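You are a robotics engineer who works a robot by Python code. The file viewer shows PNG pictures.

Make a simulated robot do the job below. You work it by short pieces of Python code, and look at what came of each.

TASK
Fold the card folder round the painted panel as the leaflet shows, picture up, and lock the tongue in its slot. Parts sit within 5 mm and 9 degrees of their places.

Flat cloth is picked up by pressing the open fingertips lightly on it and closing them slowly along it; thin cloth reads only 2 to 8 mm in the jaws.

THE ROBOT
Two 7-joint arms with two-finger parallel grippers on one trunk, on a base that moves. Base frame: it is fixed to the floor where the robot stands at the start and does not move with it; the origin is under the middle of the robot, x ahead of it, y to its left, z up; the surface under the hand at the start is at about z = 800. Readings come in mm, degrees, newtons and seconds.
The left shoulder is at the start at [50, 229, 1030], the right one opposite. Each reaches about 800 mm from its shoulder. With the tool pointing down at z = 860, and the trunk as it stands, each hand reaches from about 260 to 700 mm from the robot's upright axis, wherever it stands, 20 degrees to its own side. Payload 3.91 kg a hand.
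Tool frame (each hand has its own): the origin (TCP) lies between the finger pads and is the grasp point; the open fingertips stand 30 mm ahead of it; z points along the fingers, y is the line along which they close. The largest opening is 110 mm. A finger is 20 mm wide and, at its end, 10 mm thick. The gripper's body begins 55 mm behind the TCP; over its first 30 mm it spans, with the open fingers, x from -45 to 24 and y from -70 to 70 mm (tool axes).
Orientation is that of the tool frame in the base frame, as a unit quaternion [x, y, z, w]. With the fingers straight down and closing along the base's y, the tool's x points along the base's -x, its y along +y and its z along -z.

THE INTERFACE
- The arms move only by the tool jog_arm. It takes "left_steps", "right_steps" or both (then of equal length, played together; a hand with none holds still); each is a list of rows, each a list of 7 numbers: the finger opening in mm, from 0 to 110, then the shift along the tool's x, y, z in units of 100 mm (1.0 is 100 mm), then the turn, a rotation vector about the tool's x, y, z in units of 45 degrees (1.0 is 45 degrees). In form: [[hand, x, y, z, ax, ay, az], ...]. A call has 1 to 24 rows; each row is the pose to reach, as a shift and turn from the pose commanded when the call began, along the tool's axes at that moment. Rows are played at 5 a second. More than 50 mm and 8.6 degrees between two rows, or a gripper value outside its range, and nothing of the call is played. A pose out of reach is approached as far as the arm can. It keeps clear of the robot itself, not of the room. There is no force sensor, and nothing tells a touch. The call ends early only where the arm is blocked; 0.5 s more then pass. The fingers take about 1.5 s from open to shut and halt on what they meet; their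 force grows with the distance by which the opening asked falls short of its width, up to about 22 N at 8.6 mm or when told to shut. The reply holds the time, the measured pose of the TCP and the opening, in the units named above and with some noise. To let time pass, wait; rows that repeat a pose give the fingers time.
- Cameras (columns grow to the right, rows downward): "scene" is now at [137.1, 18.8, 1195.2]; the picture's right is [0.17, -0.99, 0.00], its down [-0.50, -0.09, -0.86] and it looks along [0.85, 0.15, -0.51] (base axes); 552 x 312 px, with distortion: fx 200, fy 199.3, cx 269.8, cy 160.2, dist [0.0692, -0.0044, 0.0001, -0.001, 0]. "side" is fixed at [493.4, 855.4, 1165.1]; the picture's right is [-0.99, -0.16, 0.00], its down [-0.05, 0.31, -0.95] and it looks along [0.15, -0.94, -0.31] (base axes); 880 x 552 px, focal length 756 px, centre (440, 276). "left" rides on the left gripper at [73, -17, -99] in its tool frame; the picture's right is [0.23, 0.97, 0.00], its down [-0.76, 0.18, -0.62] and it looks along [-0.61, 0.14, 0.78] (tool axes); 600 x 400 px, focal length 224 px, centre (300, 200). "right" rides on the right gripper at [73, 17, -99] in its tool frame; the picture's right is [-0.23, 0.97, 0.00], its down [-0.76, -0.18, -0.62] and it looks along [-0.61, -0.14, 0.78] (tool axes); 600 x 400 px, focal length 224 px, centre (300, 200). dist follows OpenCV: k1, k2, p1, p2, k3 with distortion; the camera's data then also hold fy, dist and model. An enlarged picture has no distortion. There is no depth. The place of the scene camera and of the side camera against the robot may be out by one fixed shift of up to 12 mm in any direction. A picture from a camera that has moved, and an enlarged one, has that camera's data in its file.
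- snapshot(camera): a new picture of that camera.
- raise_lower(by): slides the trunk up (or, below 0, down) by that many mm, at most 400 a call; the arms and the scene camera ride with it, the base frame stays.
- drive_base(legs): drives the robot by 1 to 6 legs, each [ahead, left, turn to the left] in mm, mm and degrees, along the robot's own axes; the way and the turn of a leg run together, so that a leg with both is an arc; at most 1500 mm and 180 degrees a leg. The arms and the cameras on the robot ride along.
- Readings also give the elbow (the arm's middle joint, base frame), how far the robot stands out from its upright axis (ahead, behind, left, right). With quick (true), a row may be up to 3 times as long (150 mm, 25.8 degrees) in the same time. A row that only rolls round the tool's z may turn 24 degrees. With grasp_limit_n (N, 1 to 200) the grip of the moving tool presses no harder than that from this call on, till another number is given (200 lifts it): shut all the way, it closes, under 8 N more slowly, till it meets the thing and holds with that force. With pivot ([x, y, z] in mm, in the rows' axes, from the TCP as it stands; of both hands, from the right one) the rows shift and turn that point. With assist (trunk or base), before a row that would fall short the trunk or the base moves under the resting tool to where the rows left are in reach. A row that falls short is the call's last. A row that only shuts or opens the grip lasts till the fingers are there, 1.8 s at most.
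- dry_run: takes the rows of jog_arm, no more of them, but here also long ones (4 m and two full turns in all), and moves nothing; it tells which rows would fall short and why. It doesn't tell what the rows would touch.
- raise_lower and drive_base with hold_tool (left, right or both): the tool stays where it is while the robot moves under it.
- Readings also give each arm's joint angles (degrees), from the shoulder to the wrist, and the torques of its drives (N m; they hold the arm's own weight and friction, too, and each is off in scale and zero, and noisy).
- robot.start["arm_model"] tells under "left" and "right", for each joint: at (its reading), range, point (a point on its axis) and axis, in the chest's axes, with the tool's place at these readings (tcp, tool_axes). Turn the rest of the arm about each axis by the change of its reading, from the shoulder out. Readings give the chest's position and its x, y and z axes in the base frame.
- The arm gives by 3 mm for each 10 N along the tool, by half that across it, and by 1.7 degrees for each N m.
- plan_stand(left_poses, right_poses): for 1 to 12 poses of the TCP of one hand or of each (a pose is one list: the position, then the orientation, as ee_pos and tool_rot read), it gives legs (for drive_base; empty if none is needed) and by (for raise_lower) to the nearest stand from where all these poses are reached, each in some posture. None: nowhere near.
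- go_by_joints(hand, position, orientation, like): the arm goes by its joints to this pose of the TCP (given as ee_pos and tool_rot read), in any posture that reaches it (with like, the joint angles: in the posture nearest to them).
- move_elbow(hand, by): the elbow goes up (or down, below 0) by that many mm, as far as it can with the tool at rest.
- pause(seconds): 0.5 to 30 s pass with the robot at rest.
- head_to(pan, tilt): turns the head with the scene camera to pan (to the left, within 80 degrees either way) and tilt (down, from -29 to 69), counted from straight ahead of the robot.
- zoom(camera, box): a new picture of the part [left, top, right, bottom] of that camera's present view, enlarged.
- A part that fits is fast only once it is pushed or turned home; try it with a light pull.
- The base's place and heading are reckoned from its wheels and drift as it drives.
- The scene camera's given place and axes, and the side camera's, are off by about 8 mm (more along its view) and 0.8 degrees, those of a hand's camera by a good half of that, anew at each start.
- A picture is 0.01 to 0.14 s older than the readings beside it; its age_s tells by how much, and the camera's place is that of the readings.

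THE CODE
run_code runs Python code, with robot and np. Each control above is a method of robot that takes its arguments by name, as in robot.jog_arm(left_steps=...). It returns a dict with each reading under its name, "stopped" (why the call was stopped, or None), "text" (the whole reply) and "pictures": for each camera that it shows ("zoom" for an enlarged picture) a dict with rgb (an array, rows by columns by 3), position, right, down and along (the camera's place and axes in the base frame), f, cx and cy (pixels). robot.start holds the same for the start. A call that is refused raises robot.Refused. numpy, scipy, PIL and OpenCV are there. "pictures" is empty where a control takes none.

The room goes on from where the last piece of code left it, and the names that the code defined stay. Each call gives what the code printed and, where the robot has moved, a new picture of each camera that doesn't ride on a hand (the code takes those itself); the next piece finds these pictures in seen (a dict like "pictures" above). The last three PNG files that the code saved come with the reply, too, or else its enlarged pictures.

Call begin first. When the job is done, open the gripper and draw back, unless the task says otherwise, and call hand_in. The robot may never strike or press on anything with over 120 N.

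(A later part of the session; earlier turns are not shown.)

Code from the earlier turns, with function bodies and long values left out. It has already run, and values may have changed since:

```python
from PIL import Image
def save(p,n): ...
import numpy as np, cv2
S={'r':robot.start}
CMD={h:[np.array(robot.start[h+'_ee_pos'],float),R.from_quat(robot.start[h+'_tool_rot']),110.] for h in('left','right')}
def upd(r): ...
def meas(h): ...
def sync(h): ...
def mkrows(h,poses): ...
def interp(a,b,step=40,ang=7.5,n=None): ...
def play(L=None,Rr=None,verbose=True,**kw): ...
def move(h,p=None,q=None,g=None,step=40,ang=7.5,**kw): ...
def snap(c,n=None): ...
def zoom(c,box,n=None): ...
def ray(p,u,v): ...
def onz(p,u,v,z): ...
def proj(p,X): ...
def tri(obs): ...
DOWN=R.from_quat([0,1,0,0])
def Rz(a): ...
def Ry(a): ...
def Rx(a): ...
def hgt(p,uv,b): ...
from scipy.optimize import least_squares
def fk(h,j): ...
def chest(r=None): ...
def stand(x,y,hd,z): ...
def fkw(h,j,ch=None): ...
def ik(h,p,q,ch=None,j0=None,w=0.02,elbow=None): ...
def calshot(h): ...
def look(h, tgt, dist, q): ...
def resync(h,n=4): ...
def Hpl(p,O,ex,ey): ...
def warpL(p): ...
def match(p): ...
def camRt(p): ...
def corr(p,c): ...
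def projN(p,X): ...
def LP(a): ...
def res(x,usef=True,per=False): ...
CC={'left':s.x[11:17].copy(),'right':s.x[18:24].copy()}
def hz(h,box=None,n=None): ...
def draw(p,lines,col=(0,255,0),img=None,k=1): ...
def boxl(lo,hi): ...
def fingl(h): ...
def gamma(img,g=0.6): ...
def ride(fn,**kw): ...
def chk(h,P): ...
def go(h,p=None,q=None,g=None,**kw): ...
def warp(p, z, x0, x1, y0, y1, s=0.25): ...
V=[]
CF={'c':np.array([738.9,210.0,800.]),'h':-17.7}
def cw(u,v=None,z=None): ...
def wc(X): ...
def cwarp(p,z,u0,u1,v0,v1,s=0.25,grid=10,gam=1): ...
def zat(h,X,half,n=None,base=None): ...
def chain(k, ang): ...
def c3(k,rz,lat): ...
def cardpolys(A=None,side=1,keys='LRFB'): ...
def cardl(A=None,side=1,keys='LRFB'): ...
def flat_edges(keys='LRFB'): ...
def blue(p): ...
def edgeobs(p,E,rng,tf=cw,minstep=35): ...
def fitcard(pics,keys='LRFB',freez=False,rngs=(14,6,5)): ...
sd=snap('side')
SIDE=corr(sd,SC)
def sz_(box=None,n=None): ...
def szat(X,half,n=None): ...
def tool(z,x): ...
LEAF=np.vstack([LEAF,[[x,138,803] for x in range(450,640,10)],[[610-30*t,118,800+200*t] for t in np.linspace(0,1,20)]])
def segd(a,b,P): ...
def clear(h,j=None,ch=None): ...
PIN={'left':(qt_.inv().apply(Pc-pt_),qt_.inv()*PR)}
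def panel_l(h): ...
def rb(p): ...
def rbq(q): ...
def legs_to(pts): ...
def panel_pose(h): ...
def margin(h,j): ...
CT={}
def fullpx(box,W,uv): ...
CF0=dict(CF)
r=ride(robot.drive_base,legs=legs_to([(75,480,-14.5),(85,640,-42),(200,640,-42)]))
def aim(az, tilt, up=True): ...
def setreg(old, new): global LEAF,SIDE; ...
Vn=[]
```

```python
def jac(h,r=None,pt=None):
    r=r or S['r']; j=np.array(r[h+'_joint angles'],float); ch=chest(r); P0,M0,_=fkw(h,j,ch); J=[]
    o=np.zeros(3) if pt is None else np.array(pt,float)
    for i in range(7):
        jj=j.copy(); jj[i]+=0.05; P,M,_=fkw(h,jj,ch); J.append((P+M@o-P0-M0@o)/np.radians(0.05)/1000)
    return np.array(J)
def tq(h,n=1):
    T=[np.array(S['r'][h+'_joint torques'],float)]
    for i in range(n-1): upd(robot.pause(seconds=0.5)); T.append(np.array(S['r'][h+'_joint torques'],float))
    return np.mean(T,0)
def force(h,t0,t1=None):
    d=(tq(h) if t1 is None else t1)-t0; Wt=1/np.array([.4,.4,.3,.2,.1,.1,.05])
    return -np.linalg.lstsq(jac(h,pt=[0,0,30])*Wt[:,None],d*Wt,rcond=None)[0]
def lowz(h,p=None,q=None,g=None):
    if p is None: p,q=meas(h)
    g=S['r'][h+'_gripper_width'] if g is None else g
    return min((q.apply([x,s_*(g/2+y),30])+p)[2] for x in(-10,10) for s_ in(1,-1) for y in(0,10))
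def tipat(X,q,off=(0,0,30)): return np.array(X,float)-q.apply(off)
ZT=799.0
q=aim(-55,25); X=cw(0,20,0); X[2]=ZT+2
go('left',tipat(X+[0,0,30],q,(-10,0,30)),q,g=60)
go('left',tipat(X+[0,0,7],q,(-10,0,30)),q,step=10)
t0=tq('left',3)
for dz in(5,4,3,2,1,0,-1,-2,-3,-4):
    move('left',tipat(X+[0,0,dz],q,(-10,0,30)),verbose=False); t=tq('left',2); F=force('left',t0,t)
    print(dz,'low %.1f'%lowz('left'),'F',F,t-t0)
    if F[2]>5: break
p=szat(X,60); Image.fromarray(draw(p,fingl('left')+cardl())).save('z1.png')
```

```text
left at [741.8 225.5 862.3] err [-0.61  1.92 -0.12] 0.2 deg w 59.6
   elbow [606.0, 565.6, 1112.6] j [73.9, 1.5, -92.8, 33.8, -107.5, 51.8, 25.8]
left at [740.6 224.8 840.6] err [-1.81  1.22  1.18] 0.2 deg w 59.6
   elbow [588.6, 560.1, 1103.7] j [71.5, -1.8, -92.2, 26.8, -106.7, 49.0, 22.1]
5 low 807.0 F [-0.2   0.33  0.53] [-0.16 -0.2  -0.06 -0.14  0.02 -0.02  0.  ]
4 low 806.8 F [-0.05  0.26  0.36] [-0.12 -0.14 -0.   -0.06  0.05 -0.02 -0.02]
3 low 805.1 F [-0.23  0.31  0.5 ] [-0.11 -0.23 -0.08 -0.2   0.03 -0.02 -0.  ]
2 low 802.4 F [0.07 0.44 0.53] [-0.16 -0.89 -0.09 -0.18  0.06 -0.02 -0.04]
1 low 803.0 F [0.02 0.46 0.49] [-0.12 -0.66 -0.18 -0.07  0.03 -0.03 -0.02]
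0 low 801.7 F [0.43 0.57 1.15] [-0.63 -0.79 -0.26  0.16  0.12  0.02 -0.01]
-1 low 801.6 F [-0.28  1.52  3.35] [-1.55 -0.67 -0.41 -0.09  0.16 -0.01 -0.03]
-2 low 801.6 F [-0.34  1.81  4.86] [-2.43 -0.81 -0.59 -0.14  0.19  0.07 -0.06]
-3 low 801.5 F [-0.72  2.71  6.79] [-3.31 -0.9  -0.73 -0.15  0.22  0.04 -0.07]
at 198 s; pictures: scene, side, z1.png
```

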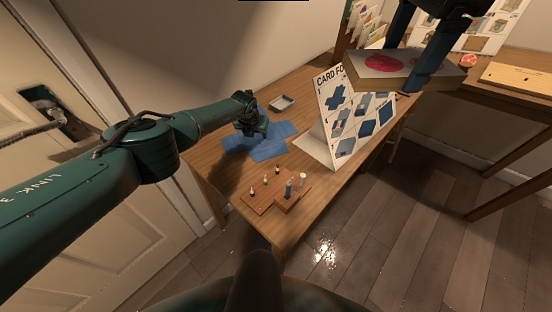

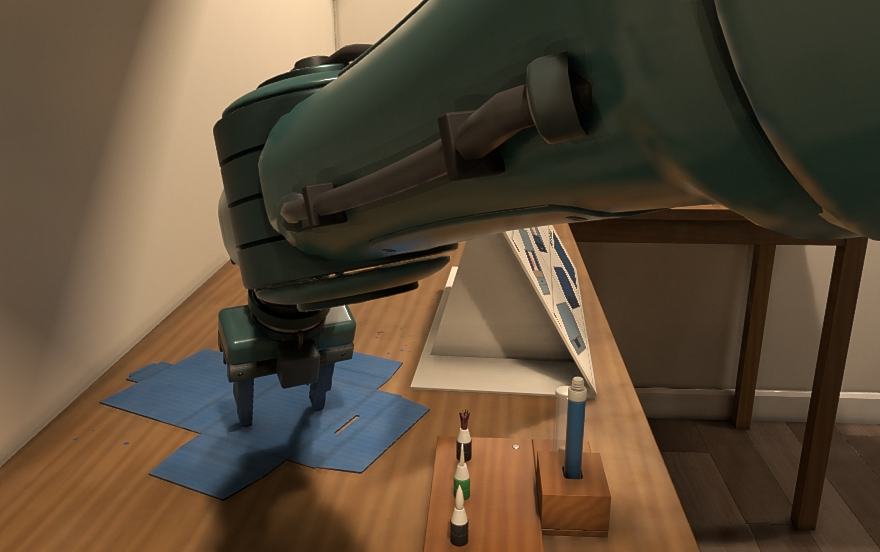

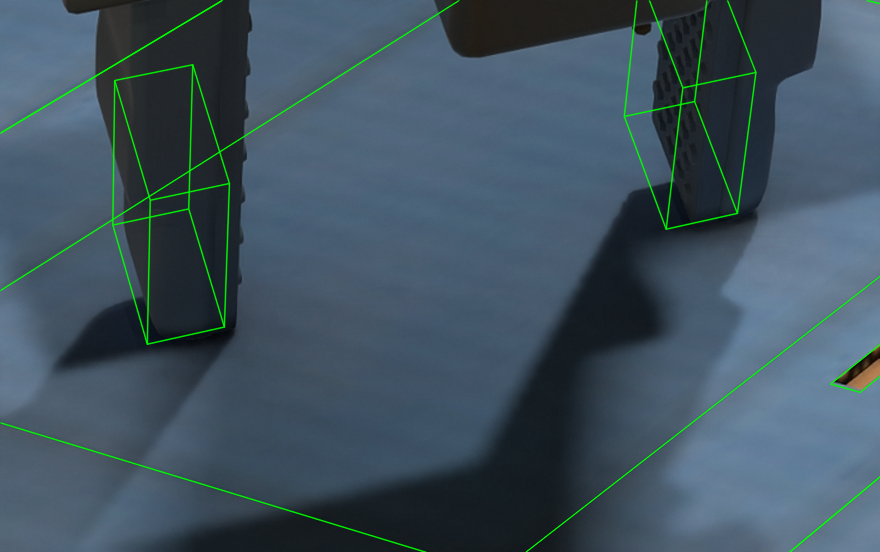

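```python
CFS=dict(CF); SIDE_S=dict(SIDE)   # the card's first place, for later
dirv=np.array([10,133,0])/np.hypot(10,133)
move('left',CMD['left'][0]+dirv*40,step=6); print(force('left',t0,tq('left',2)))
p=szat(cw(20,30,0),200); CF['c']=CF['c']+dirv*38; fitcard([p],rngs=(25,12,6,5)); print(CF['c']-CFS['c'])
Image.fromarray(draw(p,cardl())).save('z1.png')
```

```text
left at [743.8 263.6 833.5] err [-1.61  0.14  4.08] 0.7 deg w 59.4
[-0.58 -1.88  5.15]
card [739.82 231.77 798.56] -18.29 n 200 med 0.19501580164404936
[ 1.51 30.18  0.  ]
at 200 s; pictures: scene, side, z1.png
```

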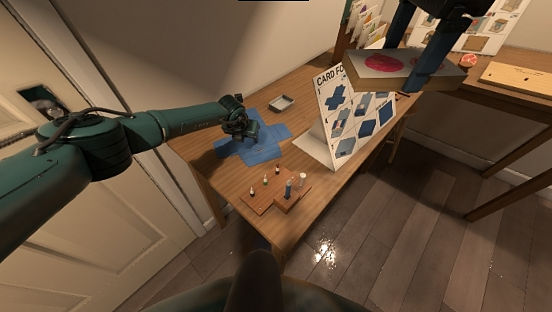

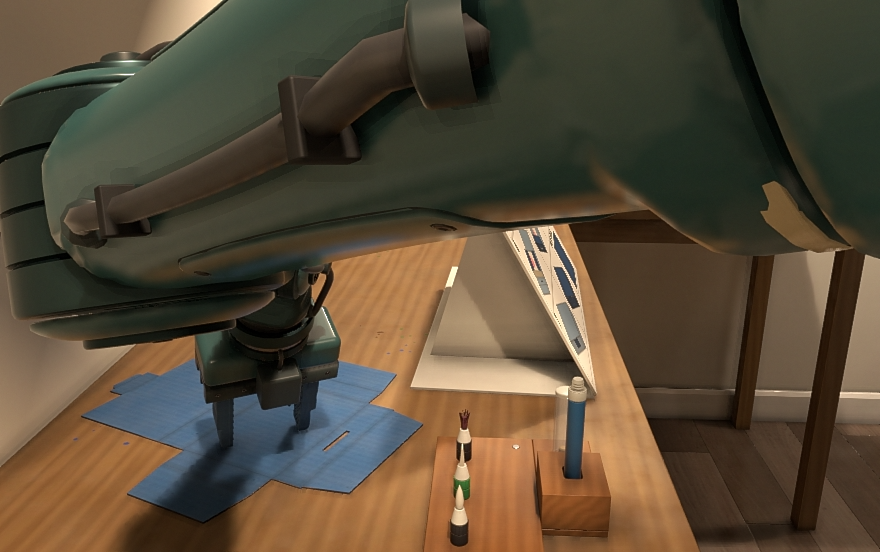

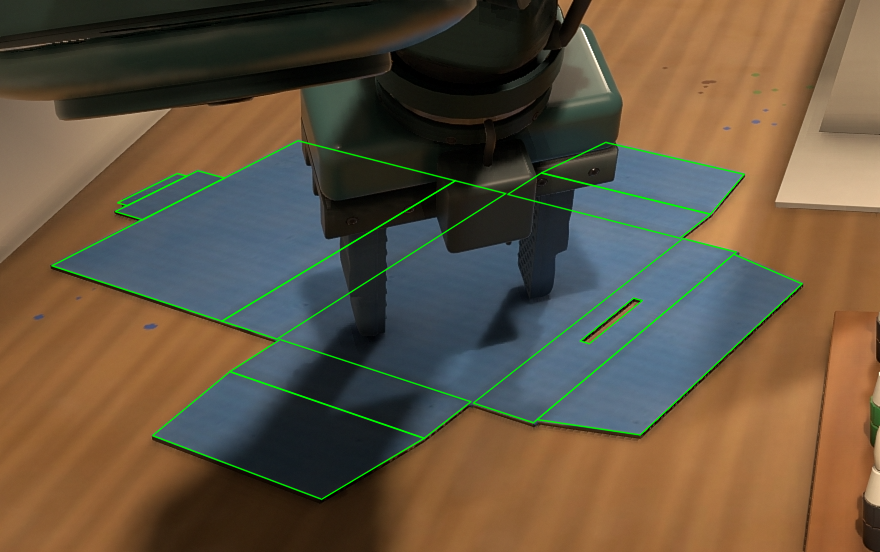

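```python
sd2=dict(sd); sd2.update({k:SIDE[k] for k in('position','right','down','along')})
print('wall',[onz(sd2,*uv,799) for uv in((0,467),(150,333))],'holder',[onz(sd2,*uv,809) for uv in((438,437),(428,552))])
for i in range(2):
    move('left',CMD['left'][0]+dirv*55+[0,0,-0.3],step=6); print(force('left',t0,tq('left',2)),S['r']['left_elbow'])
    CF['c']=CF['c']+dirv*43; p=szat(cw(20,0,0),250); fitcard([p],rngs=(25,12,6,5))
Image.fromarray(draw(p,cardl())).save('z1.png')
```

```text
wall [array([958.93, 336.96, 799.  ]), array([986.21,  32.81, 799.  ])] holder [array([584.9 , 245.05, 809.  ]), array([566.81, 403.07, 809.  ])]
left at [748.1 319.2 833.1] err [-1.43  0.89  3.98] 0.6 deg w 59.4
[-0.2  -2.52  4.28] [667.0, 666.6, 1107.8]
card [741.79 277.27 798.56] -18.46 n 193 med 0.23520992831170195
left at [752.3 372.7 832.5] err [-1.36 -0.45  3.68] 0.6 deg w 59.8
[-0.   -2.27  4.19] [687.1, 717.0, 1117.9]
card [743.75 322.67 798.56] -18.59 n 147 med 0.18016041814503195
at 206 s; pictures: scene, side, z1.png
```

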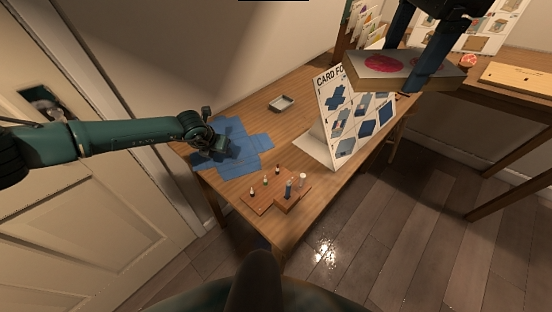

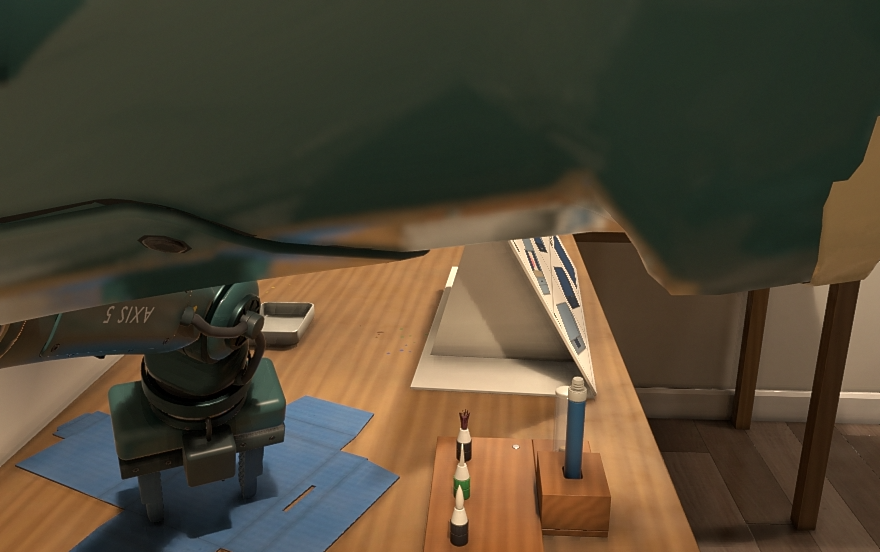

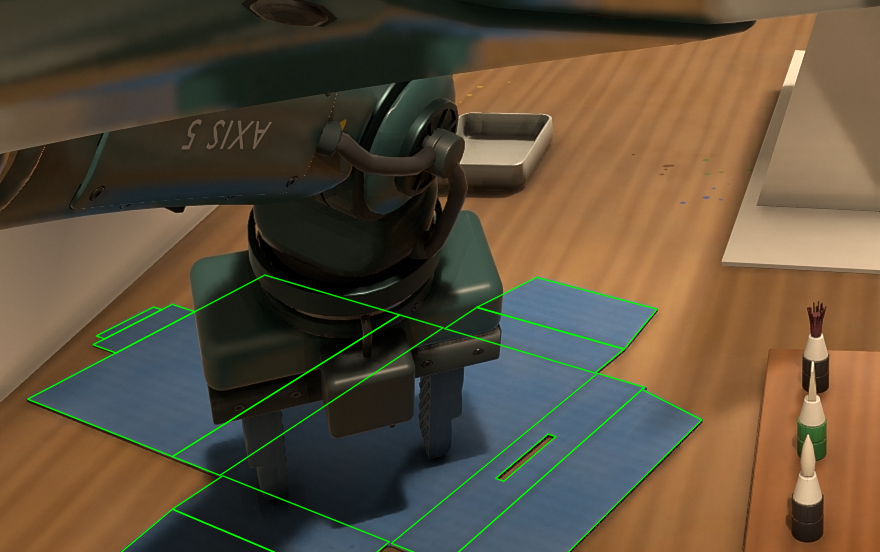

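```python
go('left',CMD['left'][0]+[0,0,40],step=10); p=szat(cw(20,0,0),250); fitcard([p],rngs=(12,6,5))
go('left',[660,430,1060],aim(-45,20),g=110)
CFa=dict(CF)
ride(robot.drive_base,legs=[[0,0,32]])
upd(robot.head_to(pan=-25,tilt=48))
go('left',[690,470,980],aim(-45,50)); upd(robot.pause(seconds=0.5))
Vn=[hz('left',[120,0,480,240])]
go('left',[740,440,960],aim(-35,45)); upd(robot.pause(seconds=0.5))
Vn.append(hz('left',[120,0,480,240]))
fitcard(Vn,rngs=(30,14,6,5)); setreg(CFa,CF)
Image.fromarray(np.hstack([draw(v,cardl()) for v in Vn])).save('z1.png')
```

```text
left at [752.4 375.  870. ] err [-1.26  1.85  1.18] 0.2 deg w 59.6
   elbow [691.6, 723.9, 1134.7] j [75.7, 35.5, -97.8, 81.9, -117.9, 53.2, 44.5]
card [743.61 323.47 798.56] -18.62 n 144 med 0.22118888439024653
left at [ 658.5  430.1 1063.1] err [-1.5  0.1  3.1] 0.3 deg w 110.0
   elbow [701.5, 763.8, 1228.0] j [95.4, 43.3, -89.6, 112.1, -103.3, 84.2, 66.6]
base [202.2, 640.1, -9.8] chest [202.2, 641.4, 1204.8]
left at [686.5 467.1 979.7] err [-3.5 -2.9 -0.3] 0.2 deg w 110.0
   elbow [597.3, 868.5, 1148.7] j [80.0, 15.0, -97.7, 99.5, -147.7, 55.1, 69.3]
left at [735.9 438.6 961.2] err [-4.1 -1.4  1.2] 0.3 deg w 110.0
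   elbow [590.7, 813.1, 1141.6] j [78.8, 4.6, -96.0, 80.0, -141.0, 57.4, 67.2]
card [745.46 324.25 798.56] -18.27 n 403 med 0.7337575144563047
room shift [1.85 0.78 0.  ] 0.35182993753751646
at 216 s; pictures: scene, side, z1.png
```

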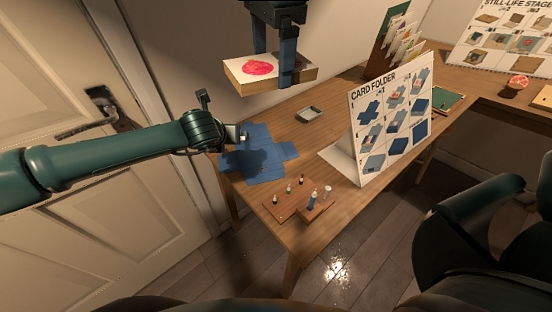

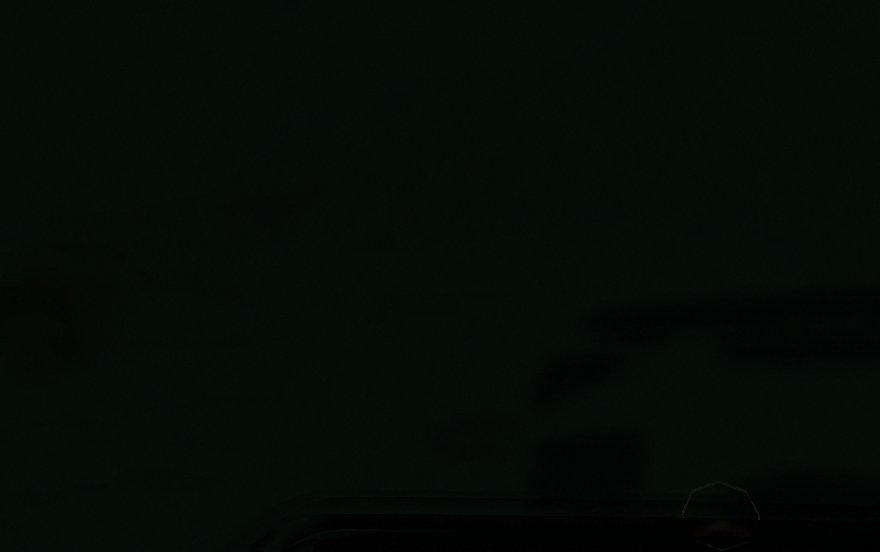

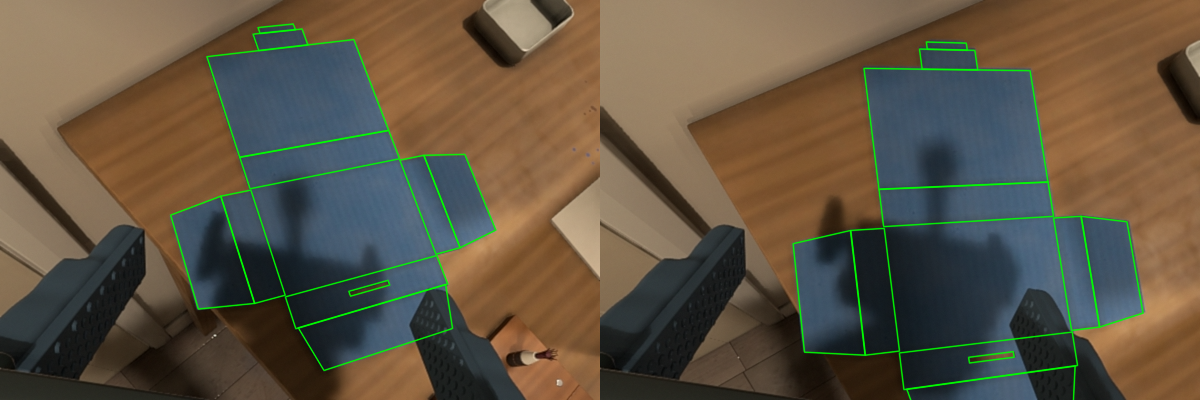

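```python
go('left',[690,560,960],aim(-60,60))
PIN['right']=(np.array([4.5,0,22.6]),PIN['right'][1])
def place_pose(u,v,z,dh=0):
    Q=Rz(CF['h']+dh); q=Q*tool([0,0,-1],[0,1,0]); X=cw(u,v,0); X[2]=z
    return X-q.apply(PIN['right'][0]),q
p,q=place_pose(1,0,1150); go('right',p-[60,0,0],q); print(clear('right'))
p,q=place_pose(1,0,960); go('right',p,q); print(clear('right'))
p,q=place_pose(1,0,812.6+15); go('right',p,q,step=20); print(clear('right'))
upd(robot.pause(seconds=0.5))
pr_=hz('right',[90,0,510,280]); pl_=zat('left',cw(0,0,10),110)
Image.fromarray(np.hstack([draw(pr_,cardl()+panel_l('right'),k=1.5),draw(pl_,cardl()+panel_l('right'),k=1.5)])).save('z1.png')
```

```text
left at [690.9 558.2 960.2] err [ 0.9 -1.8  0.2] 0.3 deg w 110.0
   elbow [560.6, 988.6, 1128.4] j [72.9, 38.0, -98.2, 109.2, -158.2, 28.2, 58.2]
right at [ 684.5  317.3 1170.9] err [-0.5  -2.36 -1.7 ] 0.3 deg w 88.9
   elbow [408.9, 205.6, 1338.9] j [122.0, 35.3, -113.8, 75.6, -64.3, 92.8, -46.6]
{'upper': 280, 'fore': 269, 'wrist': 222, 'body': 218, 'cam': 321, 'camz': 1246, 'elbow': array([ 408.,  206., 1338.])}
right at [743.2 320.6 983.6] err [-1.8   0.94  1.  ] 0.3 deg w 88.9
   elbow [465.5, 233.0, 1248.9] j [101.3, 27.1, -119.0, 63.2, -69.8, 73.9, -50.9]
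{'upper': 187, 'fore': 157, 'wrist': 189, 'body': 173, 'cam': 284, 'camz': 1058, 'elbow': array([ 466.,  235., 1249.])}
right at [743.3 321.7 851.4] err [-1.7   2.04  1.2 ] 0.3 deg w 88.9
   elbow [479.1, 255.6, 1174.3] j [85.8, 22.3, -119.7, 53.4, -73.6, 62.8, -53.5]
{'upper': 139, 'fore': 112, 'wrist': 193, 'body': 198, 'cam': 305, 'camz': 925, 'elbow': array([ 482.,  256., 1172.])}
at 223 s; pictures: scene, side, z1.png
```

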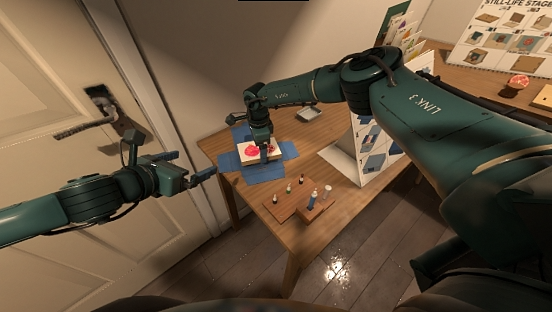

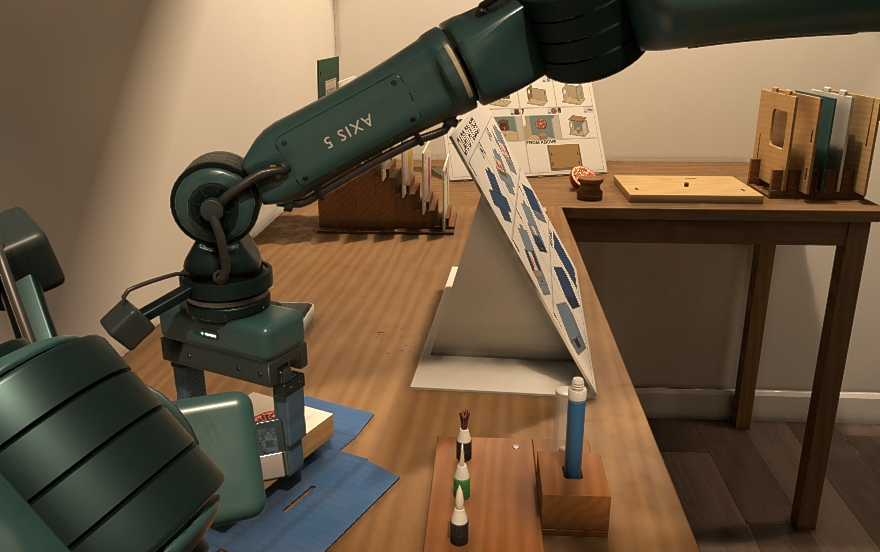

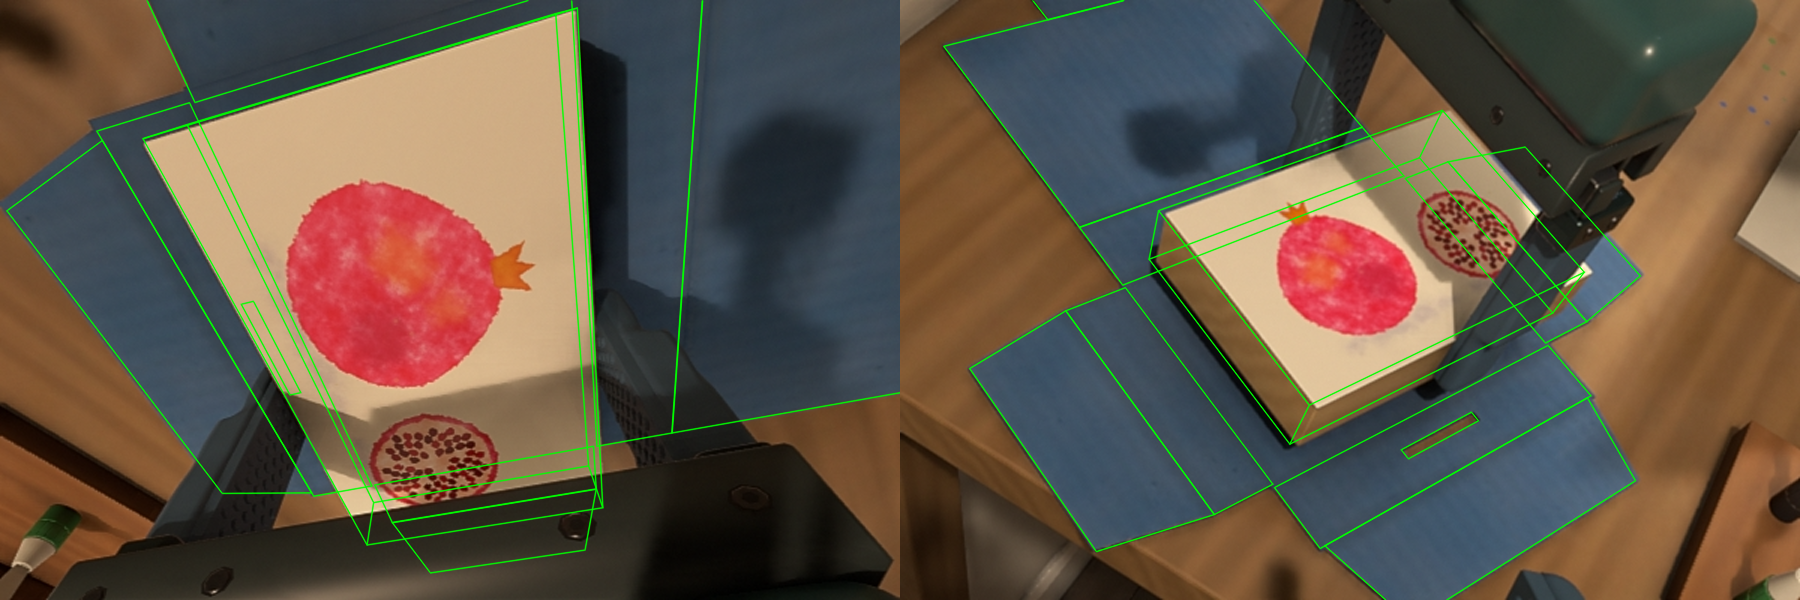

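```python
p,q=place_pose(1,0,812.6+1.5); go('right',p,q,step=5); upd(robot.pause(seconds=0.5))
pl_=zat('left',cw(0,10,10),90); fitcard([pl_],rngs=(8,5))
def panel_c(u=0,v=0,dh=0,z=0): return [cw(Rz(dh).apply(l)+[u,v,13+z]) for l in boxl([-45,-70,-11],[45,70,11])]
Image.fromarray(draw(pl_,cardl()+panel_c(1,0,0,2),k=2.5)).save('z1.png')
```

```text
right at [743.1 319.  837.3] err [-1.9  -0.66  0.6 ] 0.2 deg w 88.9
   elbow [481.8, 260.1, 1163.0] j [83.9, 21.6, -119.5, 51.1, -73.6, 62.0, -54.7]
card [745.38 324.28 798.56] -18.36 n 142 med 0.44823457615717327
at 224 s; pictures: scene, side, z1.png
```

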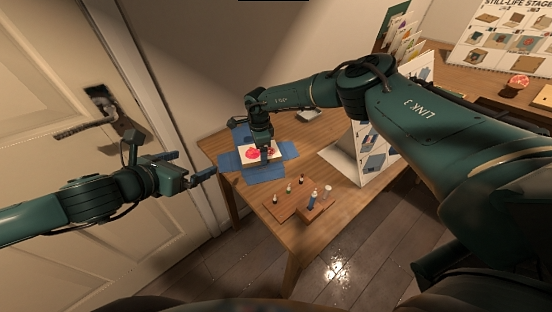

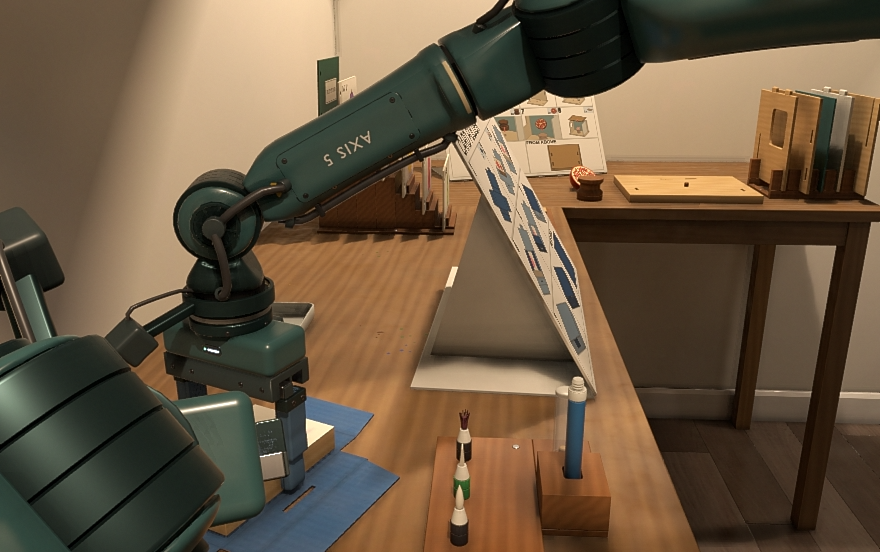

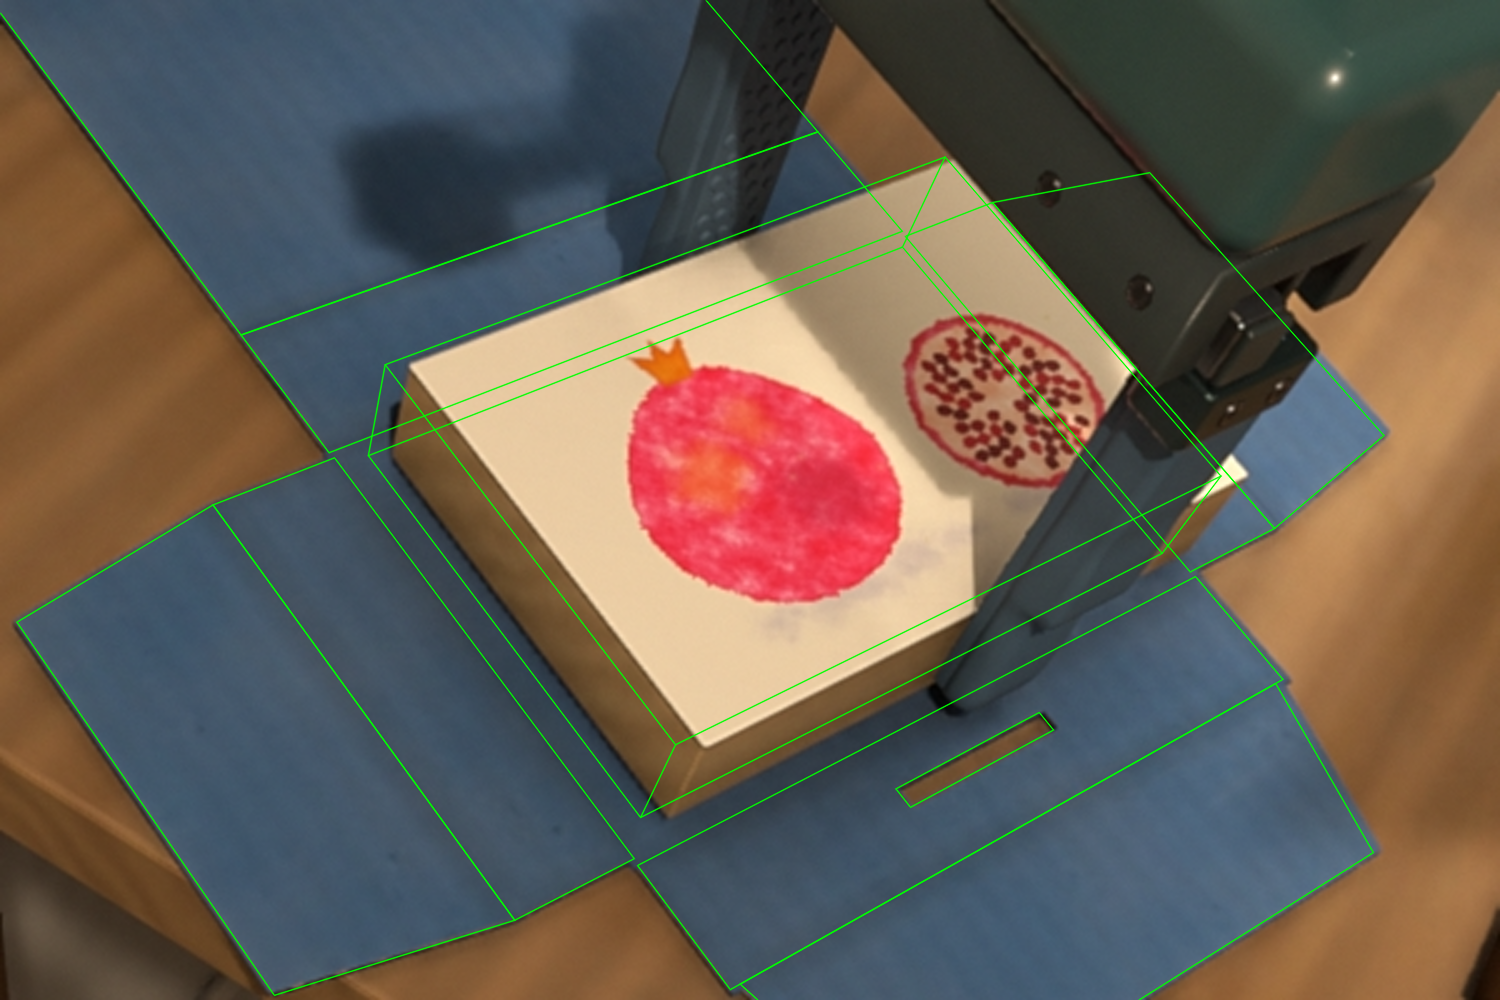

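```python
def cpt(p,uv,z,k=1): return wc(onz(p,(uv[0]+.5)/k,(uv[1]+.5)/k,CF['c'][2]+z))
P=[cpt(pl_,uv,26,2.5) for uv in((409,367),(706,748),(1248,475))]; print(P)
cen=(P[0]+P[2])/2; print(cen,np.degrees(np.arctan2(*(P[2]-P[1])[[0,1]]*[1,-1])))
d=Rz(CF['h']).apply([1.0-cen[0],-cen[1],0])
move('right',CMD['right'][0]+d)
t0=tq('right',3)
for i in range(7):
    move('right',CMD['right'][0]+[0,0,-1],verbose=False); F=force('right',t0,tq('right',2)); print(meas('right')[0],F)
    if F[2]>2.5: break
pl_=zat('left',cw(0,10,10),90); fitcard([pl_],rngs=(8,5))
Image.fromarray(draw(pl_,cardl()+panel_c(1,0,0,0),k=2.5)).save('z1.png')
```

```text
[array([43.71, 66.23, 26.  ]), array([-47.11,  65.45,  26.  ]), array([-46.46, -75.88,  26.  ])]
[-1.38 -4.82 26.  ] 0.2645844101394544
right at [748.3 324.5 837.7] err [-0.47  1.    1.  ] 0.2 deg w 88.9
[746.6 323.3 835.9] [-0.18  0.21  0.61]
[746.7 323.1 835.6] [-0.07  0.06  2.63]
card [745.39 324.24 798.56] -18.36 n 147 med 0.45320039252604427
at 229 s; pictures: scene, side, z1.png
```

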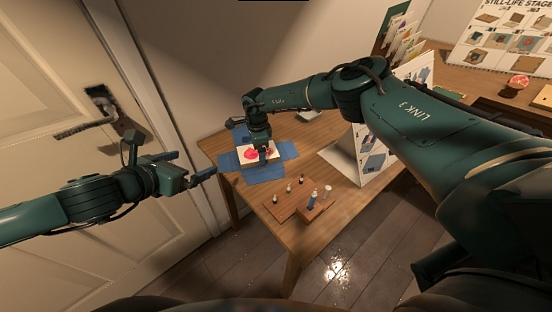

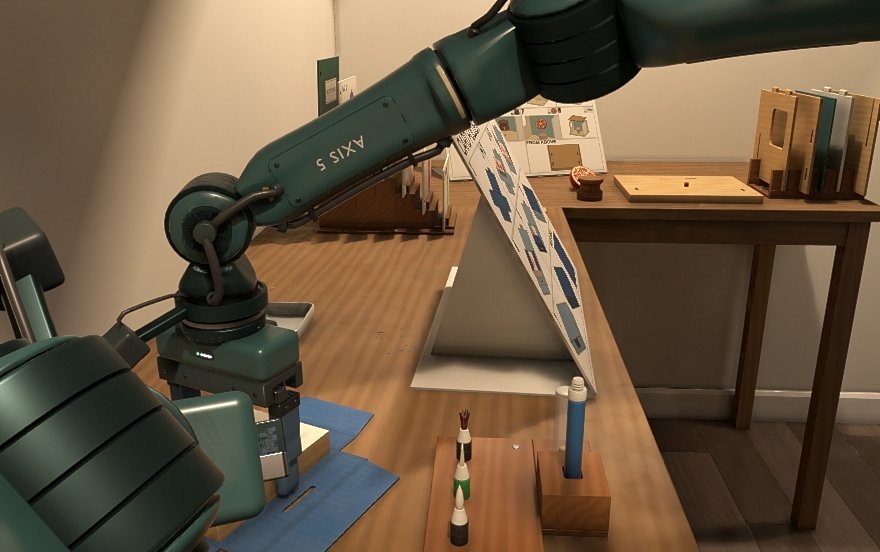

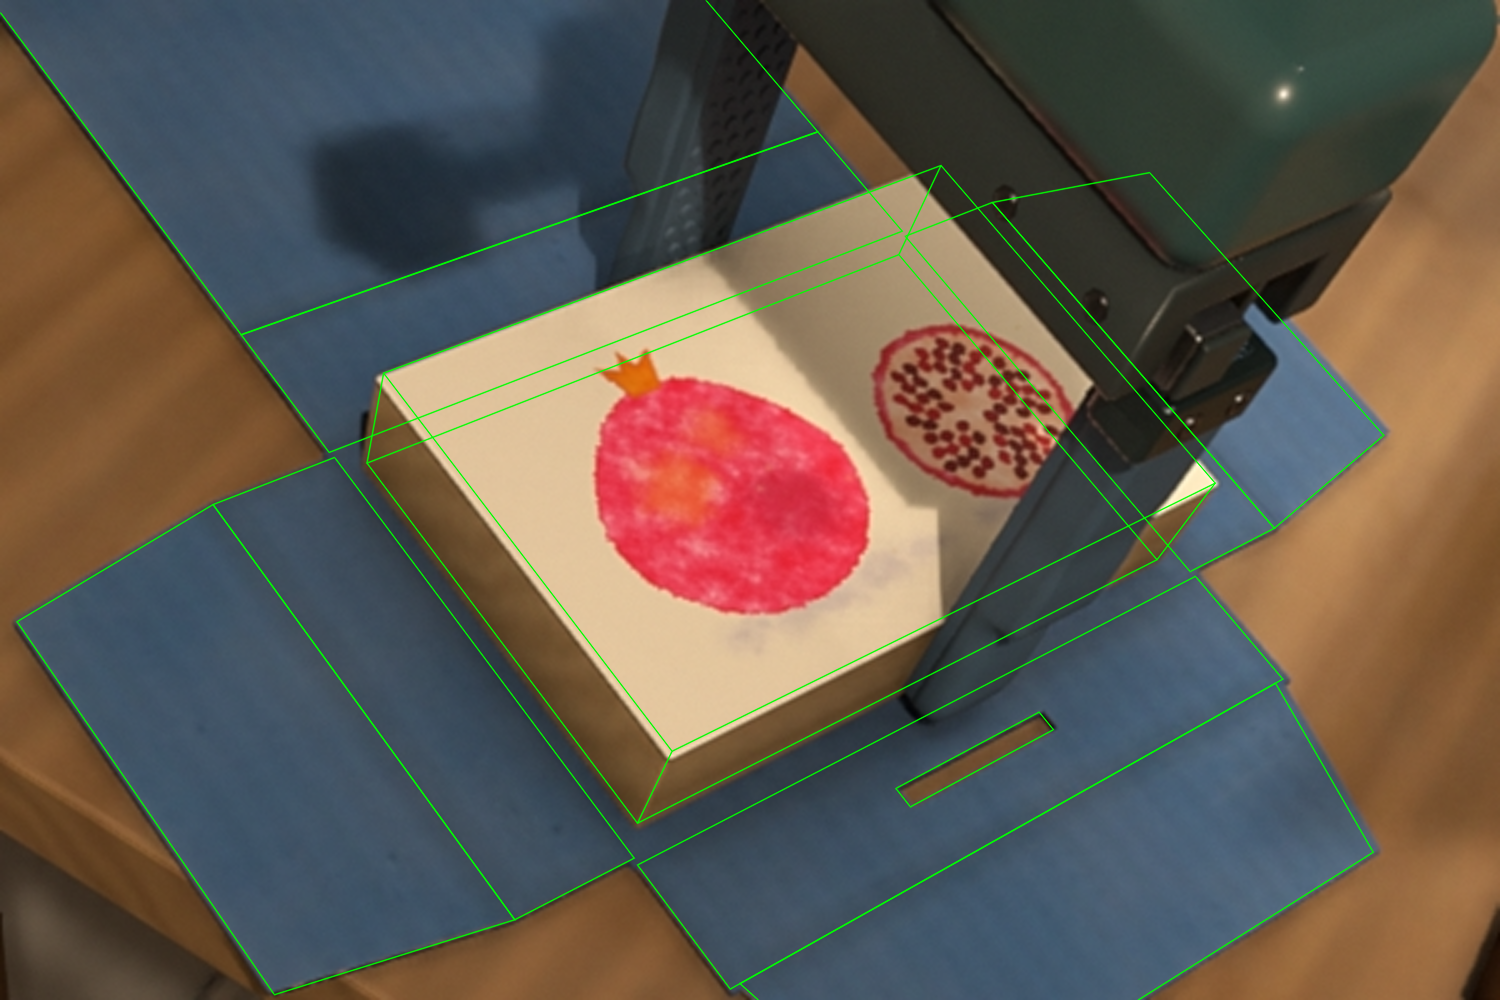

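```python
move('right',g=110)
go('right',CMD['right'][0]+[0,0,45],step=10); upd(robot.pause(seconds=0.5))
Vr=[(hz('right',[90,0,510,280]),meas('right'))]
for a,z in((-90,950),(-135,930),(-180,950),(-45,930),(0,930)):
    X=cw(0,-10,0); X[2]=z
    q=Rz(CF['h']+a)*DOWN
    try: go('right',X-q.apply([25,0,0]),q,verbose=False)
    except RuntimeError as e: print(e); continue
    upd(robot.pause(seconds=0.5)); Vr.append((hz('right',[90,0,510,280]),meas('right'))); print(clear('right'))
ims=[draw(v,cardl()+panel_c(.7,.5)) for v,_ in Vr]
while len(ims)%3: ims.append(ims[0]*0)
Image.fromarray(np.vstack([np.hstack(ims[i:i+3]) for i in range(0,len(ims),3)])).save('z1.png')
```

```text
right at [747.1 324.5 832.7] err [-1.67  1.   -2.  ] 0.2 deg w 110.4
right at [746.1 322.5 879.8] err [-2.67 -1.    0.1 ] 0.3 deg w 110.4
   elbow [481.6, 253.5, 1193.8] j [88.7, 23.0, -119.6, 55.0, -72.5, 64.8, -53.1]
{'upper': 175, 'fore': 124, 'wrist': 160, 'body': 147, 'cam': 254, 'camz': 1026, 'elbow': array([ 457.,  218., 1234.])}
{'upper': 179, 'fore': 123, 'wrist': 160, 'body': 150, 'cam': 243, 'camz': 1005, 'elbow': array([ 455.,  218., 1239.])}
{'upper': 190, 'fore': 144, 'wrist': 177, 'body': 137, 'cam': 208, 'camz': 1025, 'elbow': array([ 456.,  224., 1251.])}
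{'upper': 151, 'fore': 112, 'wrist': 173, 'body': 141, 'cam': 240, 'camz': 1004, 'elbow': array([ 469.,  233., 1200.])}
{'upper': 147, 'fore': 121, 'wrist': 192, 'body': 170, 'cam': 204, 'camz': 1004, 'elbow': array([ 478.,  249., 1191.])}
at 244 s; pictures: scene, side, z1.png
```

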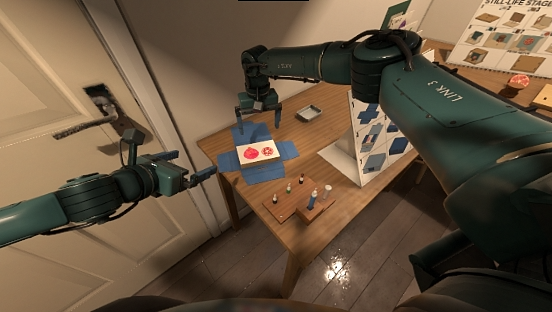

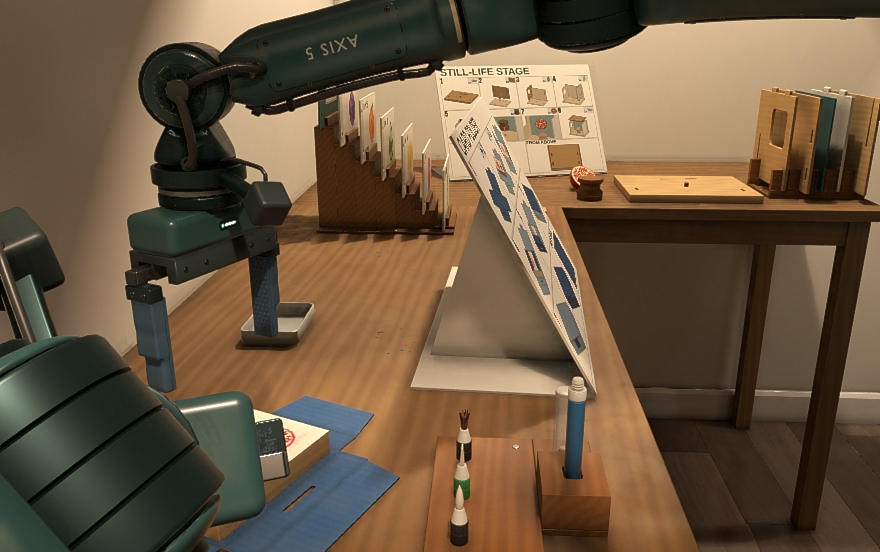

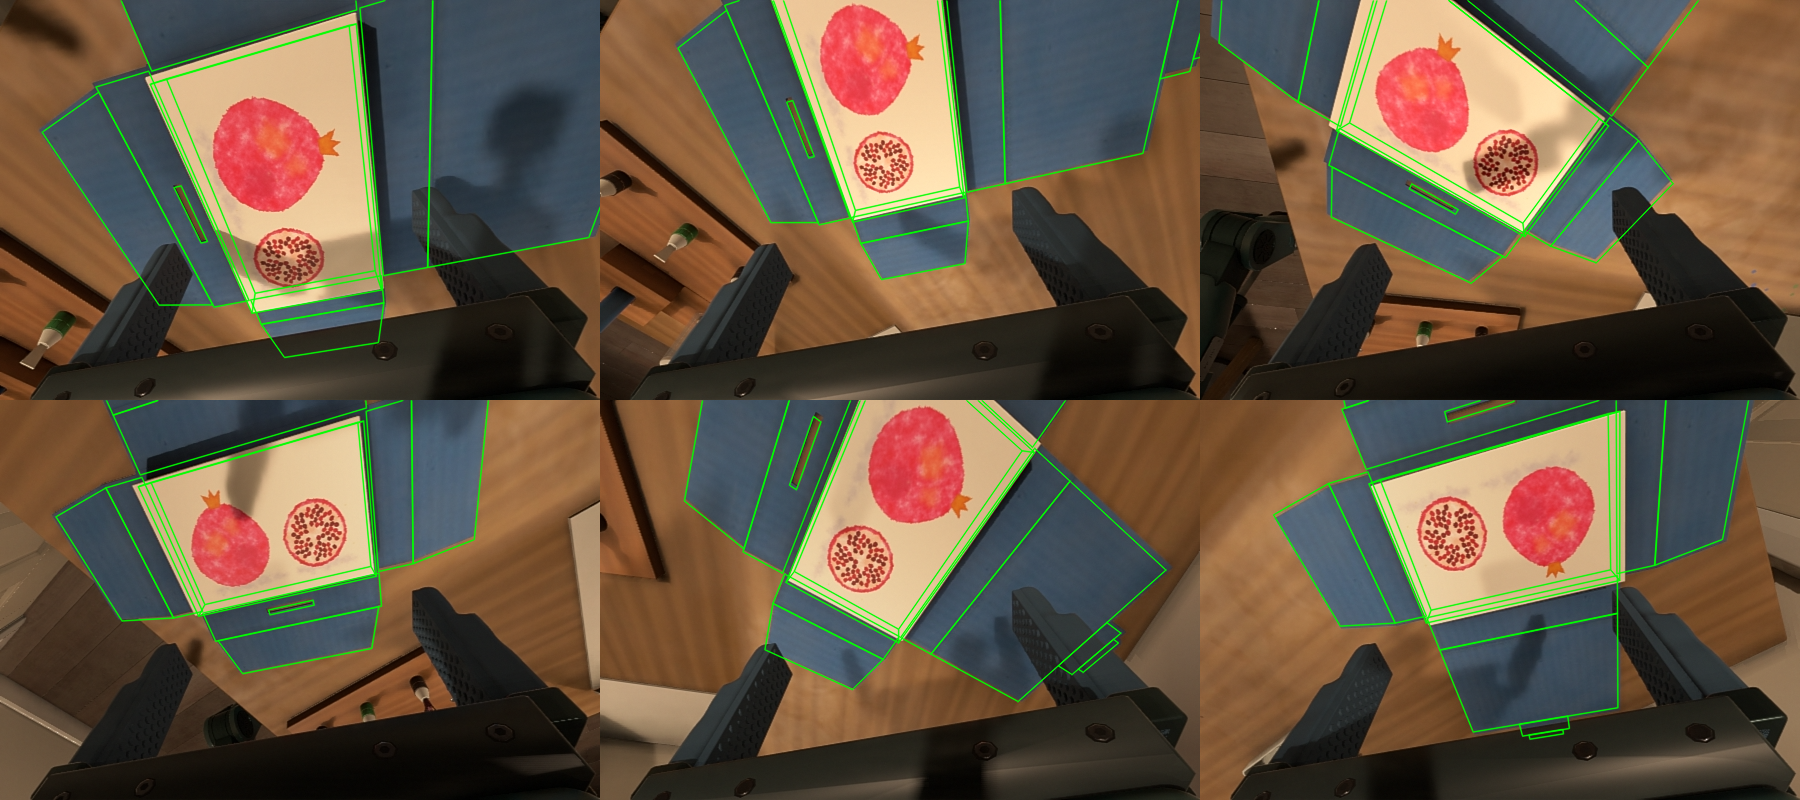

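```python
ZT=799.7
def refit(h,sets):
    # sets: list of (pictures, card pose)
    data=[]
    for pics,cf in sets:
        tf=lambda X,cf=cf:Rz(cf['h']).apply(X)+cf['c']
        data.append([(p,edgeobs(p,flat_edges(),10,tf)) for p in pics])
    nv=sum(len(d) for d in data); ns=len(sets)
    def f(x):
        out=[];k=0
        for i,((pics,cf),d) in enumerate(zip(sets,data)):
            c=x[6+3*i:9+3*i]
            for p,o in d:
                e=x[6+3*ns+6*k:12+3*ns+6*k]; k+=1
                X=Rz(cf['h']+c[2]).apply(o[:,:3])+[cf['c'][0]+c[0],cf['c'][1]+c[1],ZT]
                out.append(((projN(corr(p,x[:6]+e),X)-o[:,3:5])*o[:,5:7]).sum(1)); out.append(e/np.array([.6,.6,.6,.08,.08,.08]))
        out.append(x[:6]/np.array([3,3,3,.15,.15,.15]))
        return np.concatenate(out)
    s=least_squares(f,np.zeros(6+3*ns+6*nv),loss='soft_l1'); print(h,s.x[:6],s.x[6:6+3*ns],np.median(np.abs(s.fun))); return s.x
xr=refit('right',[([v for v,_ in Vr],dict(CF))])
xl=refit('left',[(V,CF0),(Vn,dict(CF))])
for h,x in(('right',xr),('left',xl)): print(h,'in tool axes',CT[h][1].apply(x[:3]))
```

```text
right [ 0.89  0.05 -0.73  0.24  0.05  0.03] [2.01 1.14 0.12] 0.332394677321738
left [ 0.72 -0.33 -2.4   0.14  0.14 -0.01] [-0.12  0.22 -0.09  0.01  0.6   0.02] 0.25055283068973827
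right in tool axes [ 0.21  0.96 -0.61]
left in tool axes [ 1.88  0.29 -1.67]
at 244 s; pictures: none, as the robot has not moved
```

```python
CC['right']=CC['right']+xr[:6]; CC['left']=CC['left']+xl[:6]
SIDE['position']=SIDE['position']+[0,0,ZT-CF['c'][2]]; CF['c'][2]=ZT
CF['c']=CF['c']+[0,0.6,0]
OFF={'left':np.zeros(3),'right':np.array([2.0,0.5,0])}   # where each arm's readings put the same point
def T(h,u,v,z): return cw(u,v,z)+OFF[h]
def qc(roll): return Rz(CF['h']+roll)*DOWN
def touch(h,maxd=8,thr=2.0,stepz=0.7,d=(0,0,-1)):
    d=np.array(d,float); t0=tq(h,3)
    for i in range(int(maxd/stepz)):
        move(h,CMD[h][0]+d*stepz,verbose=False); F=force(h,t0,tq(h,2))
        print('  cmd z %.1f meas z %.1f F'%(CMD[h][0][2]-ZT-30,meas(h)[0][2]-ZT-30),F)
        if -F@d>thr: return t0
    print('no touch'); return t0
go('left',[640,600,1000],aim(-60,60))
q=qc(-90)
go('right',T('right',0,-163,90),q,g=30); print(clear('right'))
go('right',T('right',0,-163,34),q,step=12); print(clear('right'))
t0=touch('right')
pr_=hz('right',[200,70,400,203]); ps_=szat(cw(0,-150,5),50)
Image.fromarray(np.hstack([cv2.resize(draw(pr_,cardl()),(828,552)),ps_['rgb']])).save('z1.png')
```

```text
left at [ 640.8  600.3 1000.8] err [0.8 0.3 0.8] 0.4 deg w 110.0
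   elbow [531.6, 1039.3, 1128.8] j [71.6, 49.2, -91.7, 126.8, -152.9, 36.4, 52.9]
right at [694.1 170.1 889.3] err [-1.94 -0.54 -0.4 ] 0.1 deg w 29.7
   elbow [414.7, 173.8, 1194.1] j [89.4, 42.1, -116.9, 58.1, -75.0, 66.8, -68.5]
{'upper': 166, 'fore': 14, 'wrist': 56, 'body': 46, 'cam': 155, 'camz': 964, 'elbow': array([ 416.,  173., 1193.])}
right at [695.4 171.  833.2] err [-0.64  0.36 -0.5 ] 0.3 deg w 29.7
   elbow [428.0, 184.3, 1156.8] j [81.7, 38.3, -115.8, 50.8, -74.5, 62.1, -71.6]
{'upper': 142, 'fore': -4, 'wrist': 66, 'body': 42, 'cam': 163, 'camz': 908, 'elbow': array([ 428.,  188., 1159.])}
  cmd z 3.3 meas z 3.0 F [-0.12 -0.24 -0.21]
  cmd z 2.6 meas z 2.8 F [-0.44  0.36  0.51]
  cmd z 1.9 meas z 2.8 F [-0.17  0.03  0.5 ]
  cmd z 1.2 meas z 1.1 F [ 0.22  0.32 -0.15]
  cmd z 0.5 meas z 1.0 F [-0.17  0.01  0.11]
  cmd z -0.2 meas z 0.7 F [-0.44 -0.3   0.69]
  cmd z -0.9 meas z 0.6 F [-1.02 -0.89  3.82]
at 257 s; pictures: scene, side, z1.png
```

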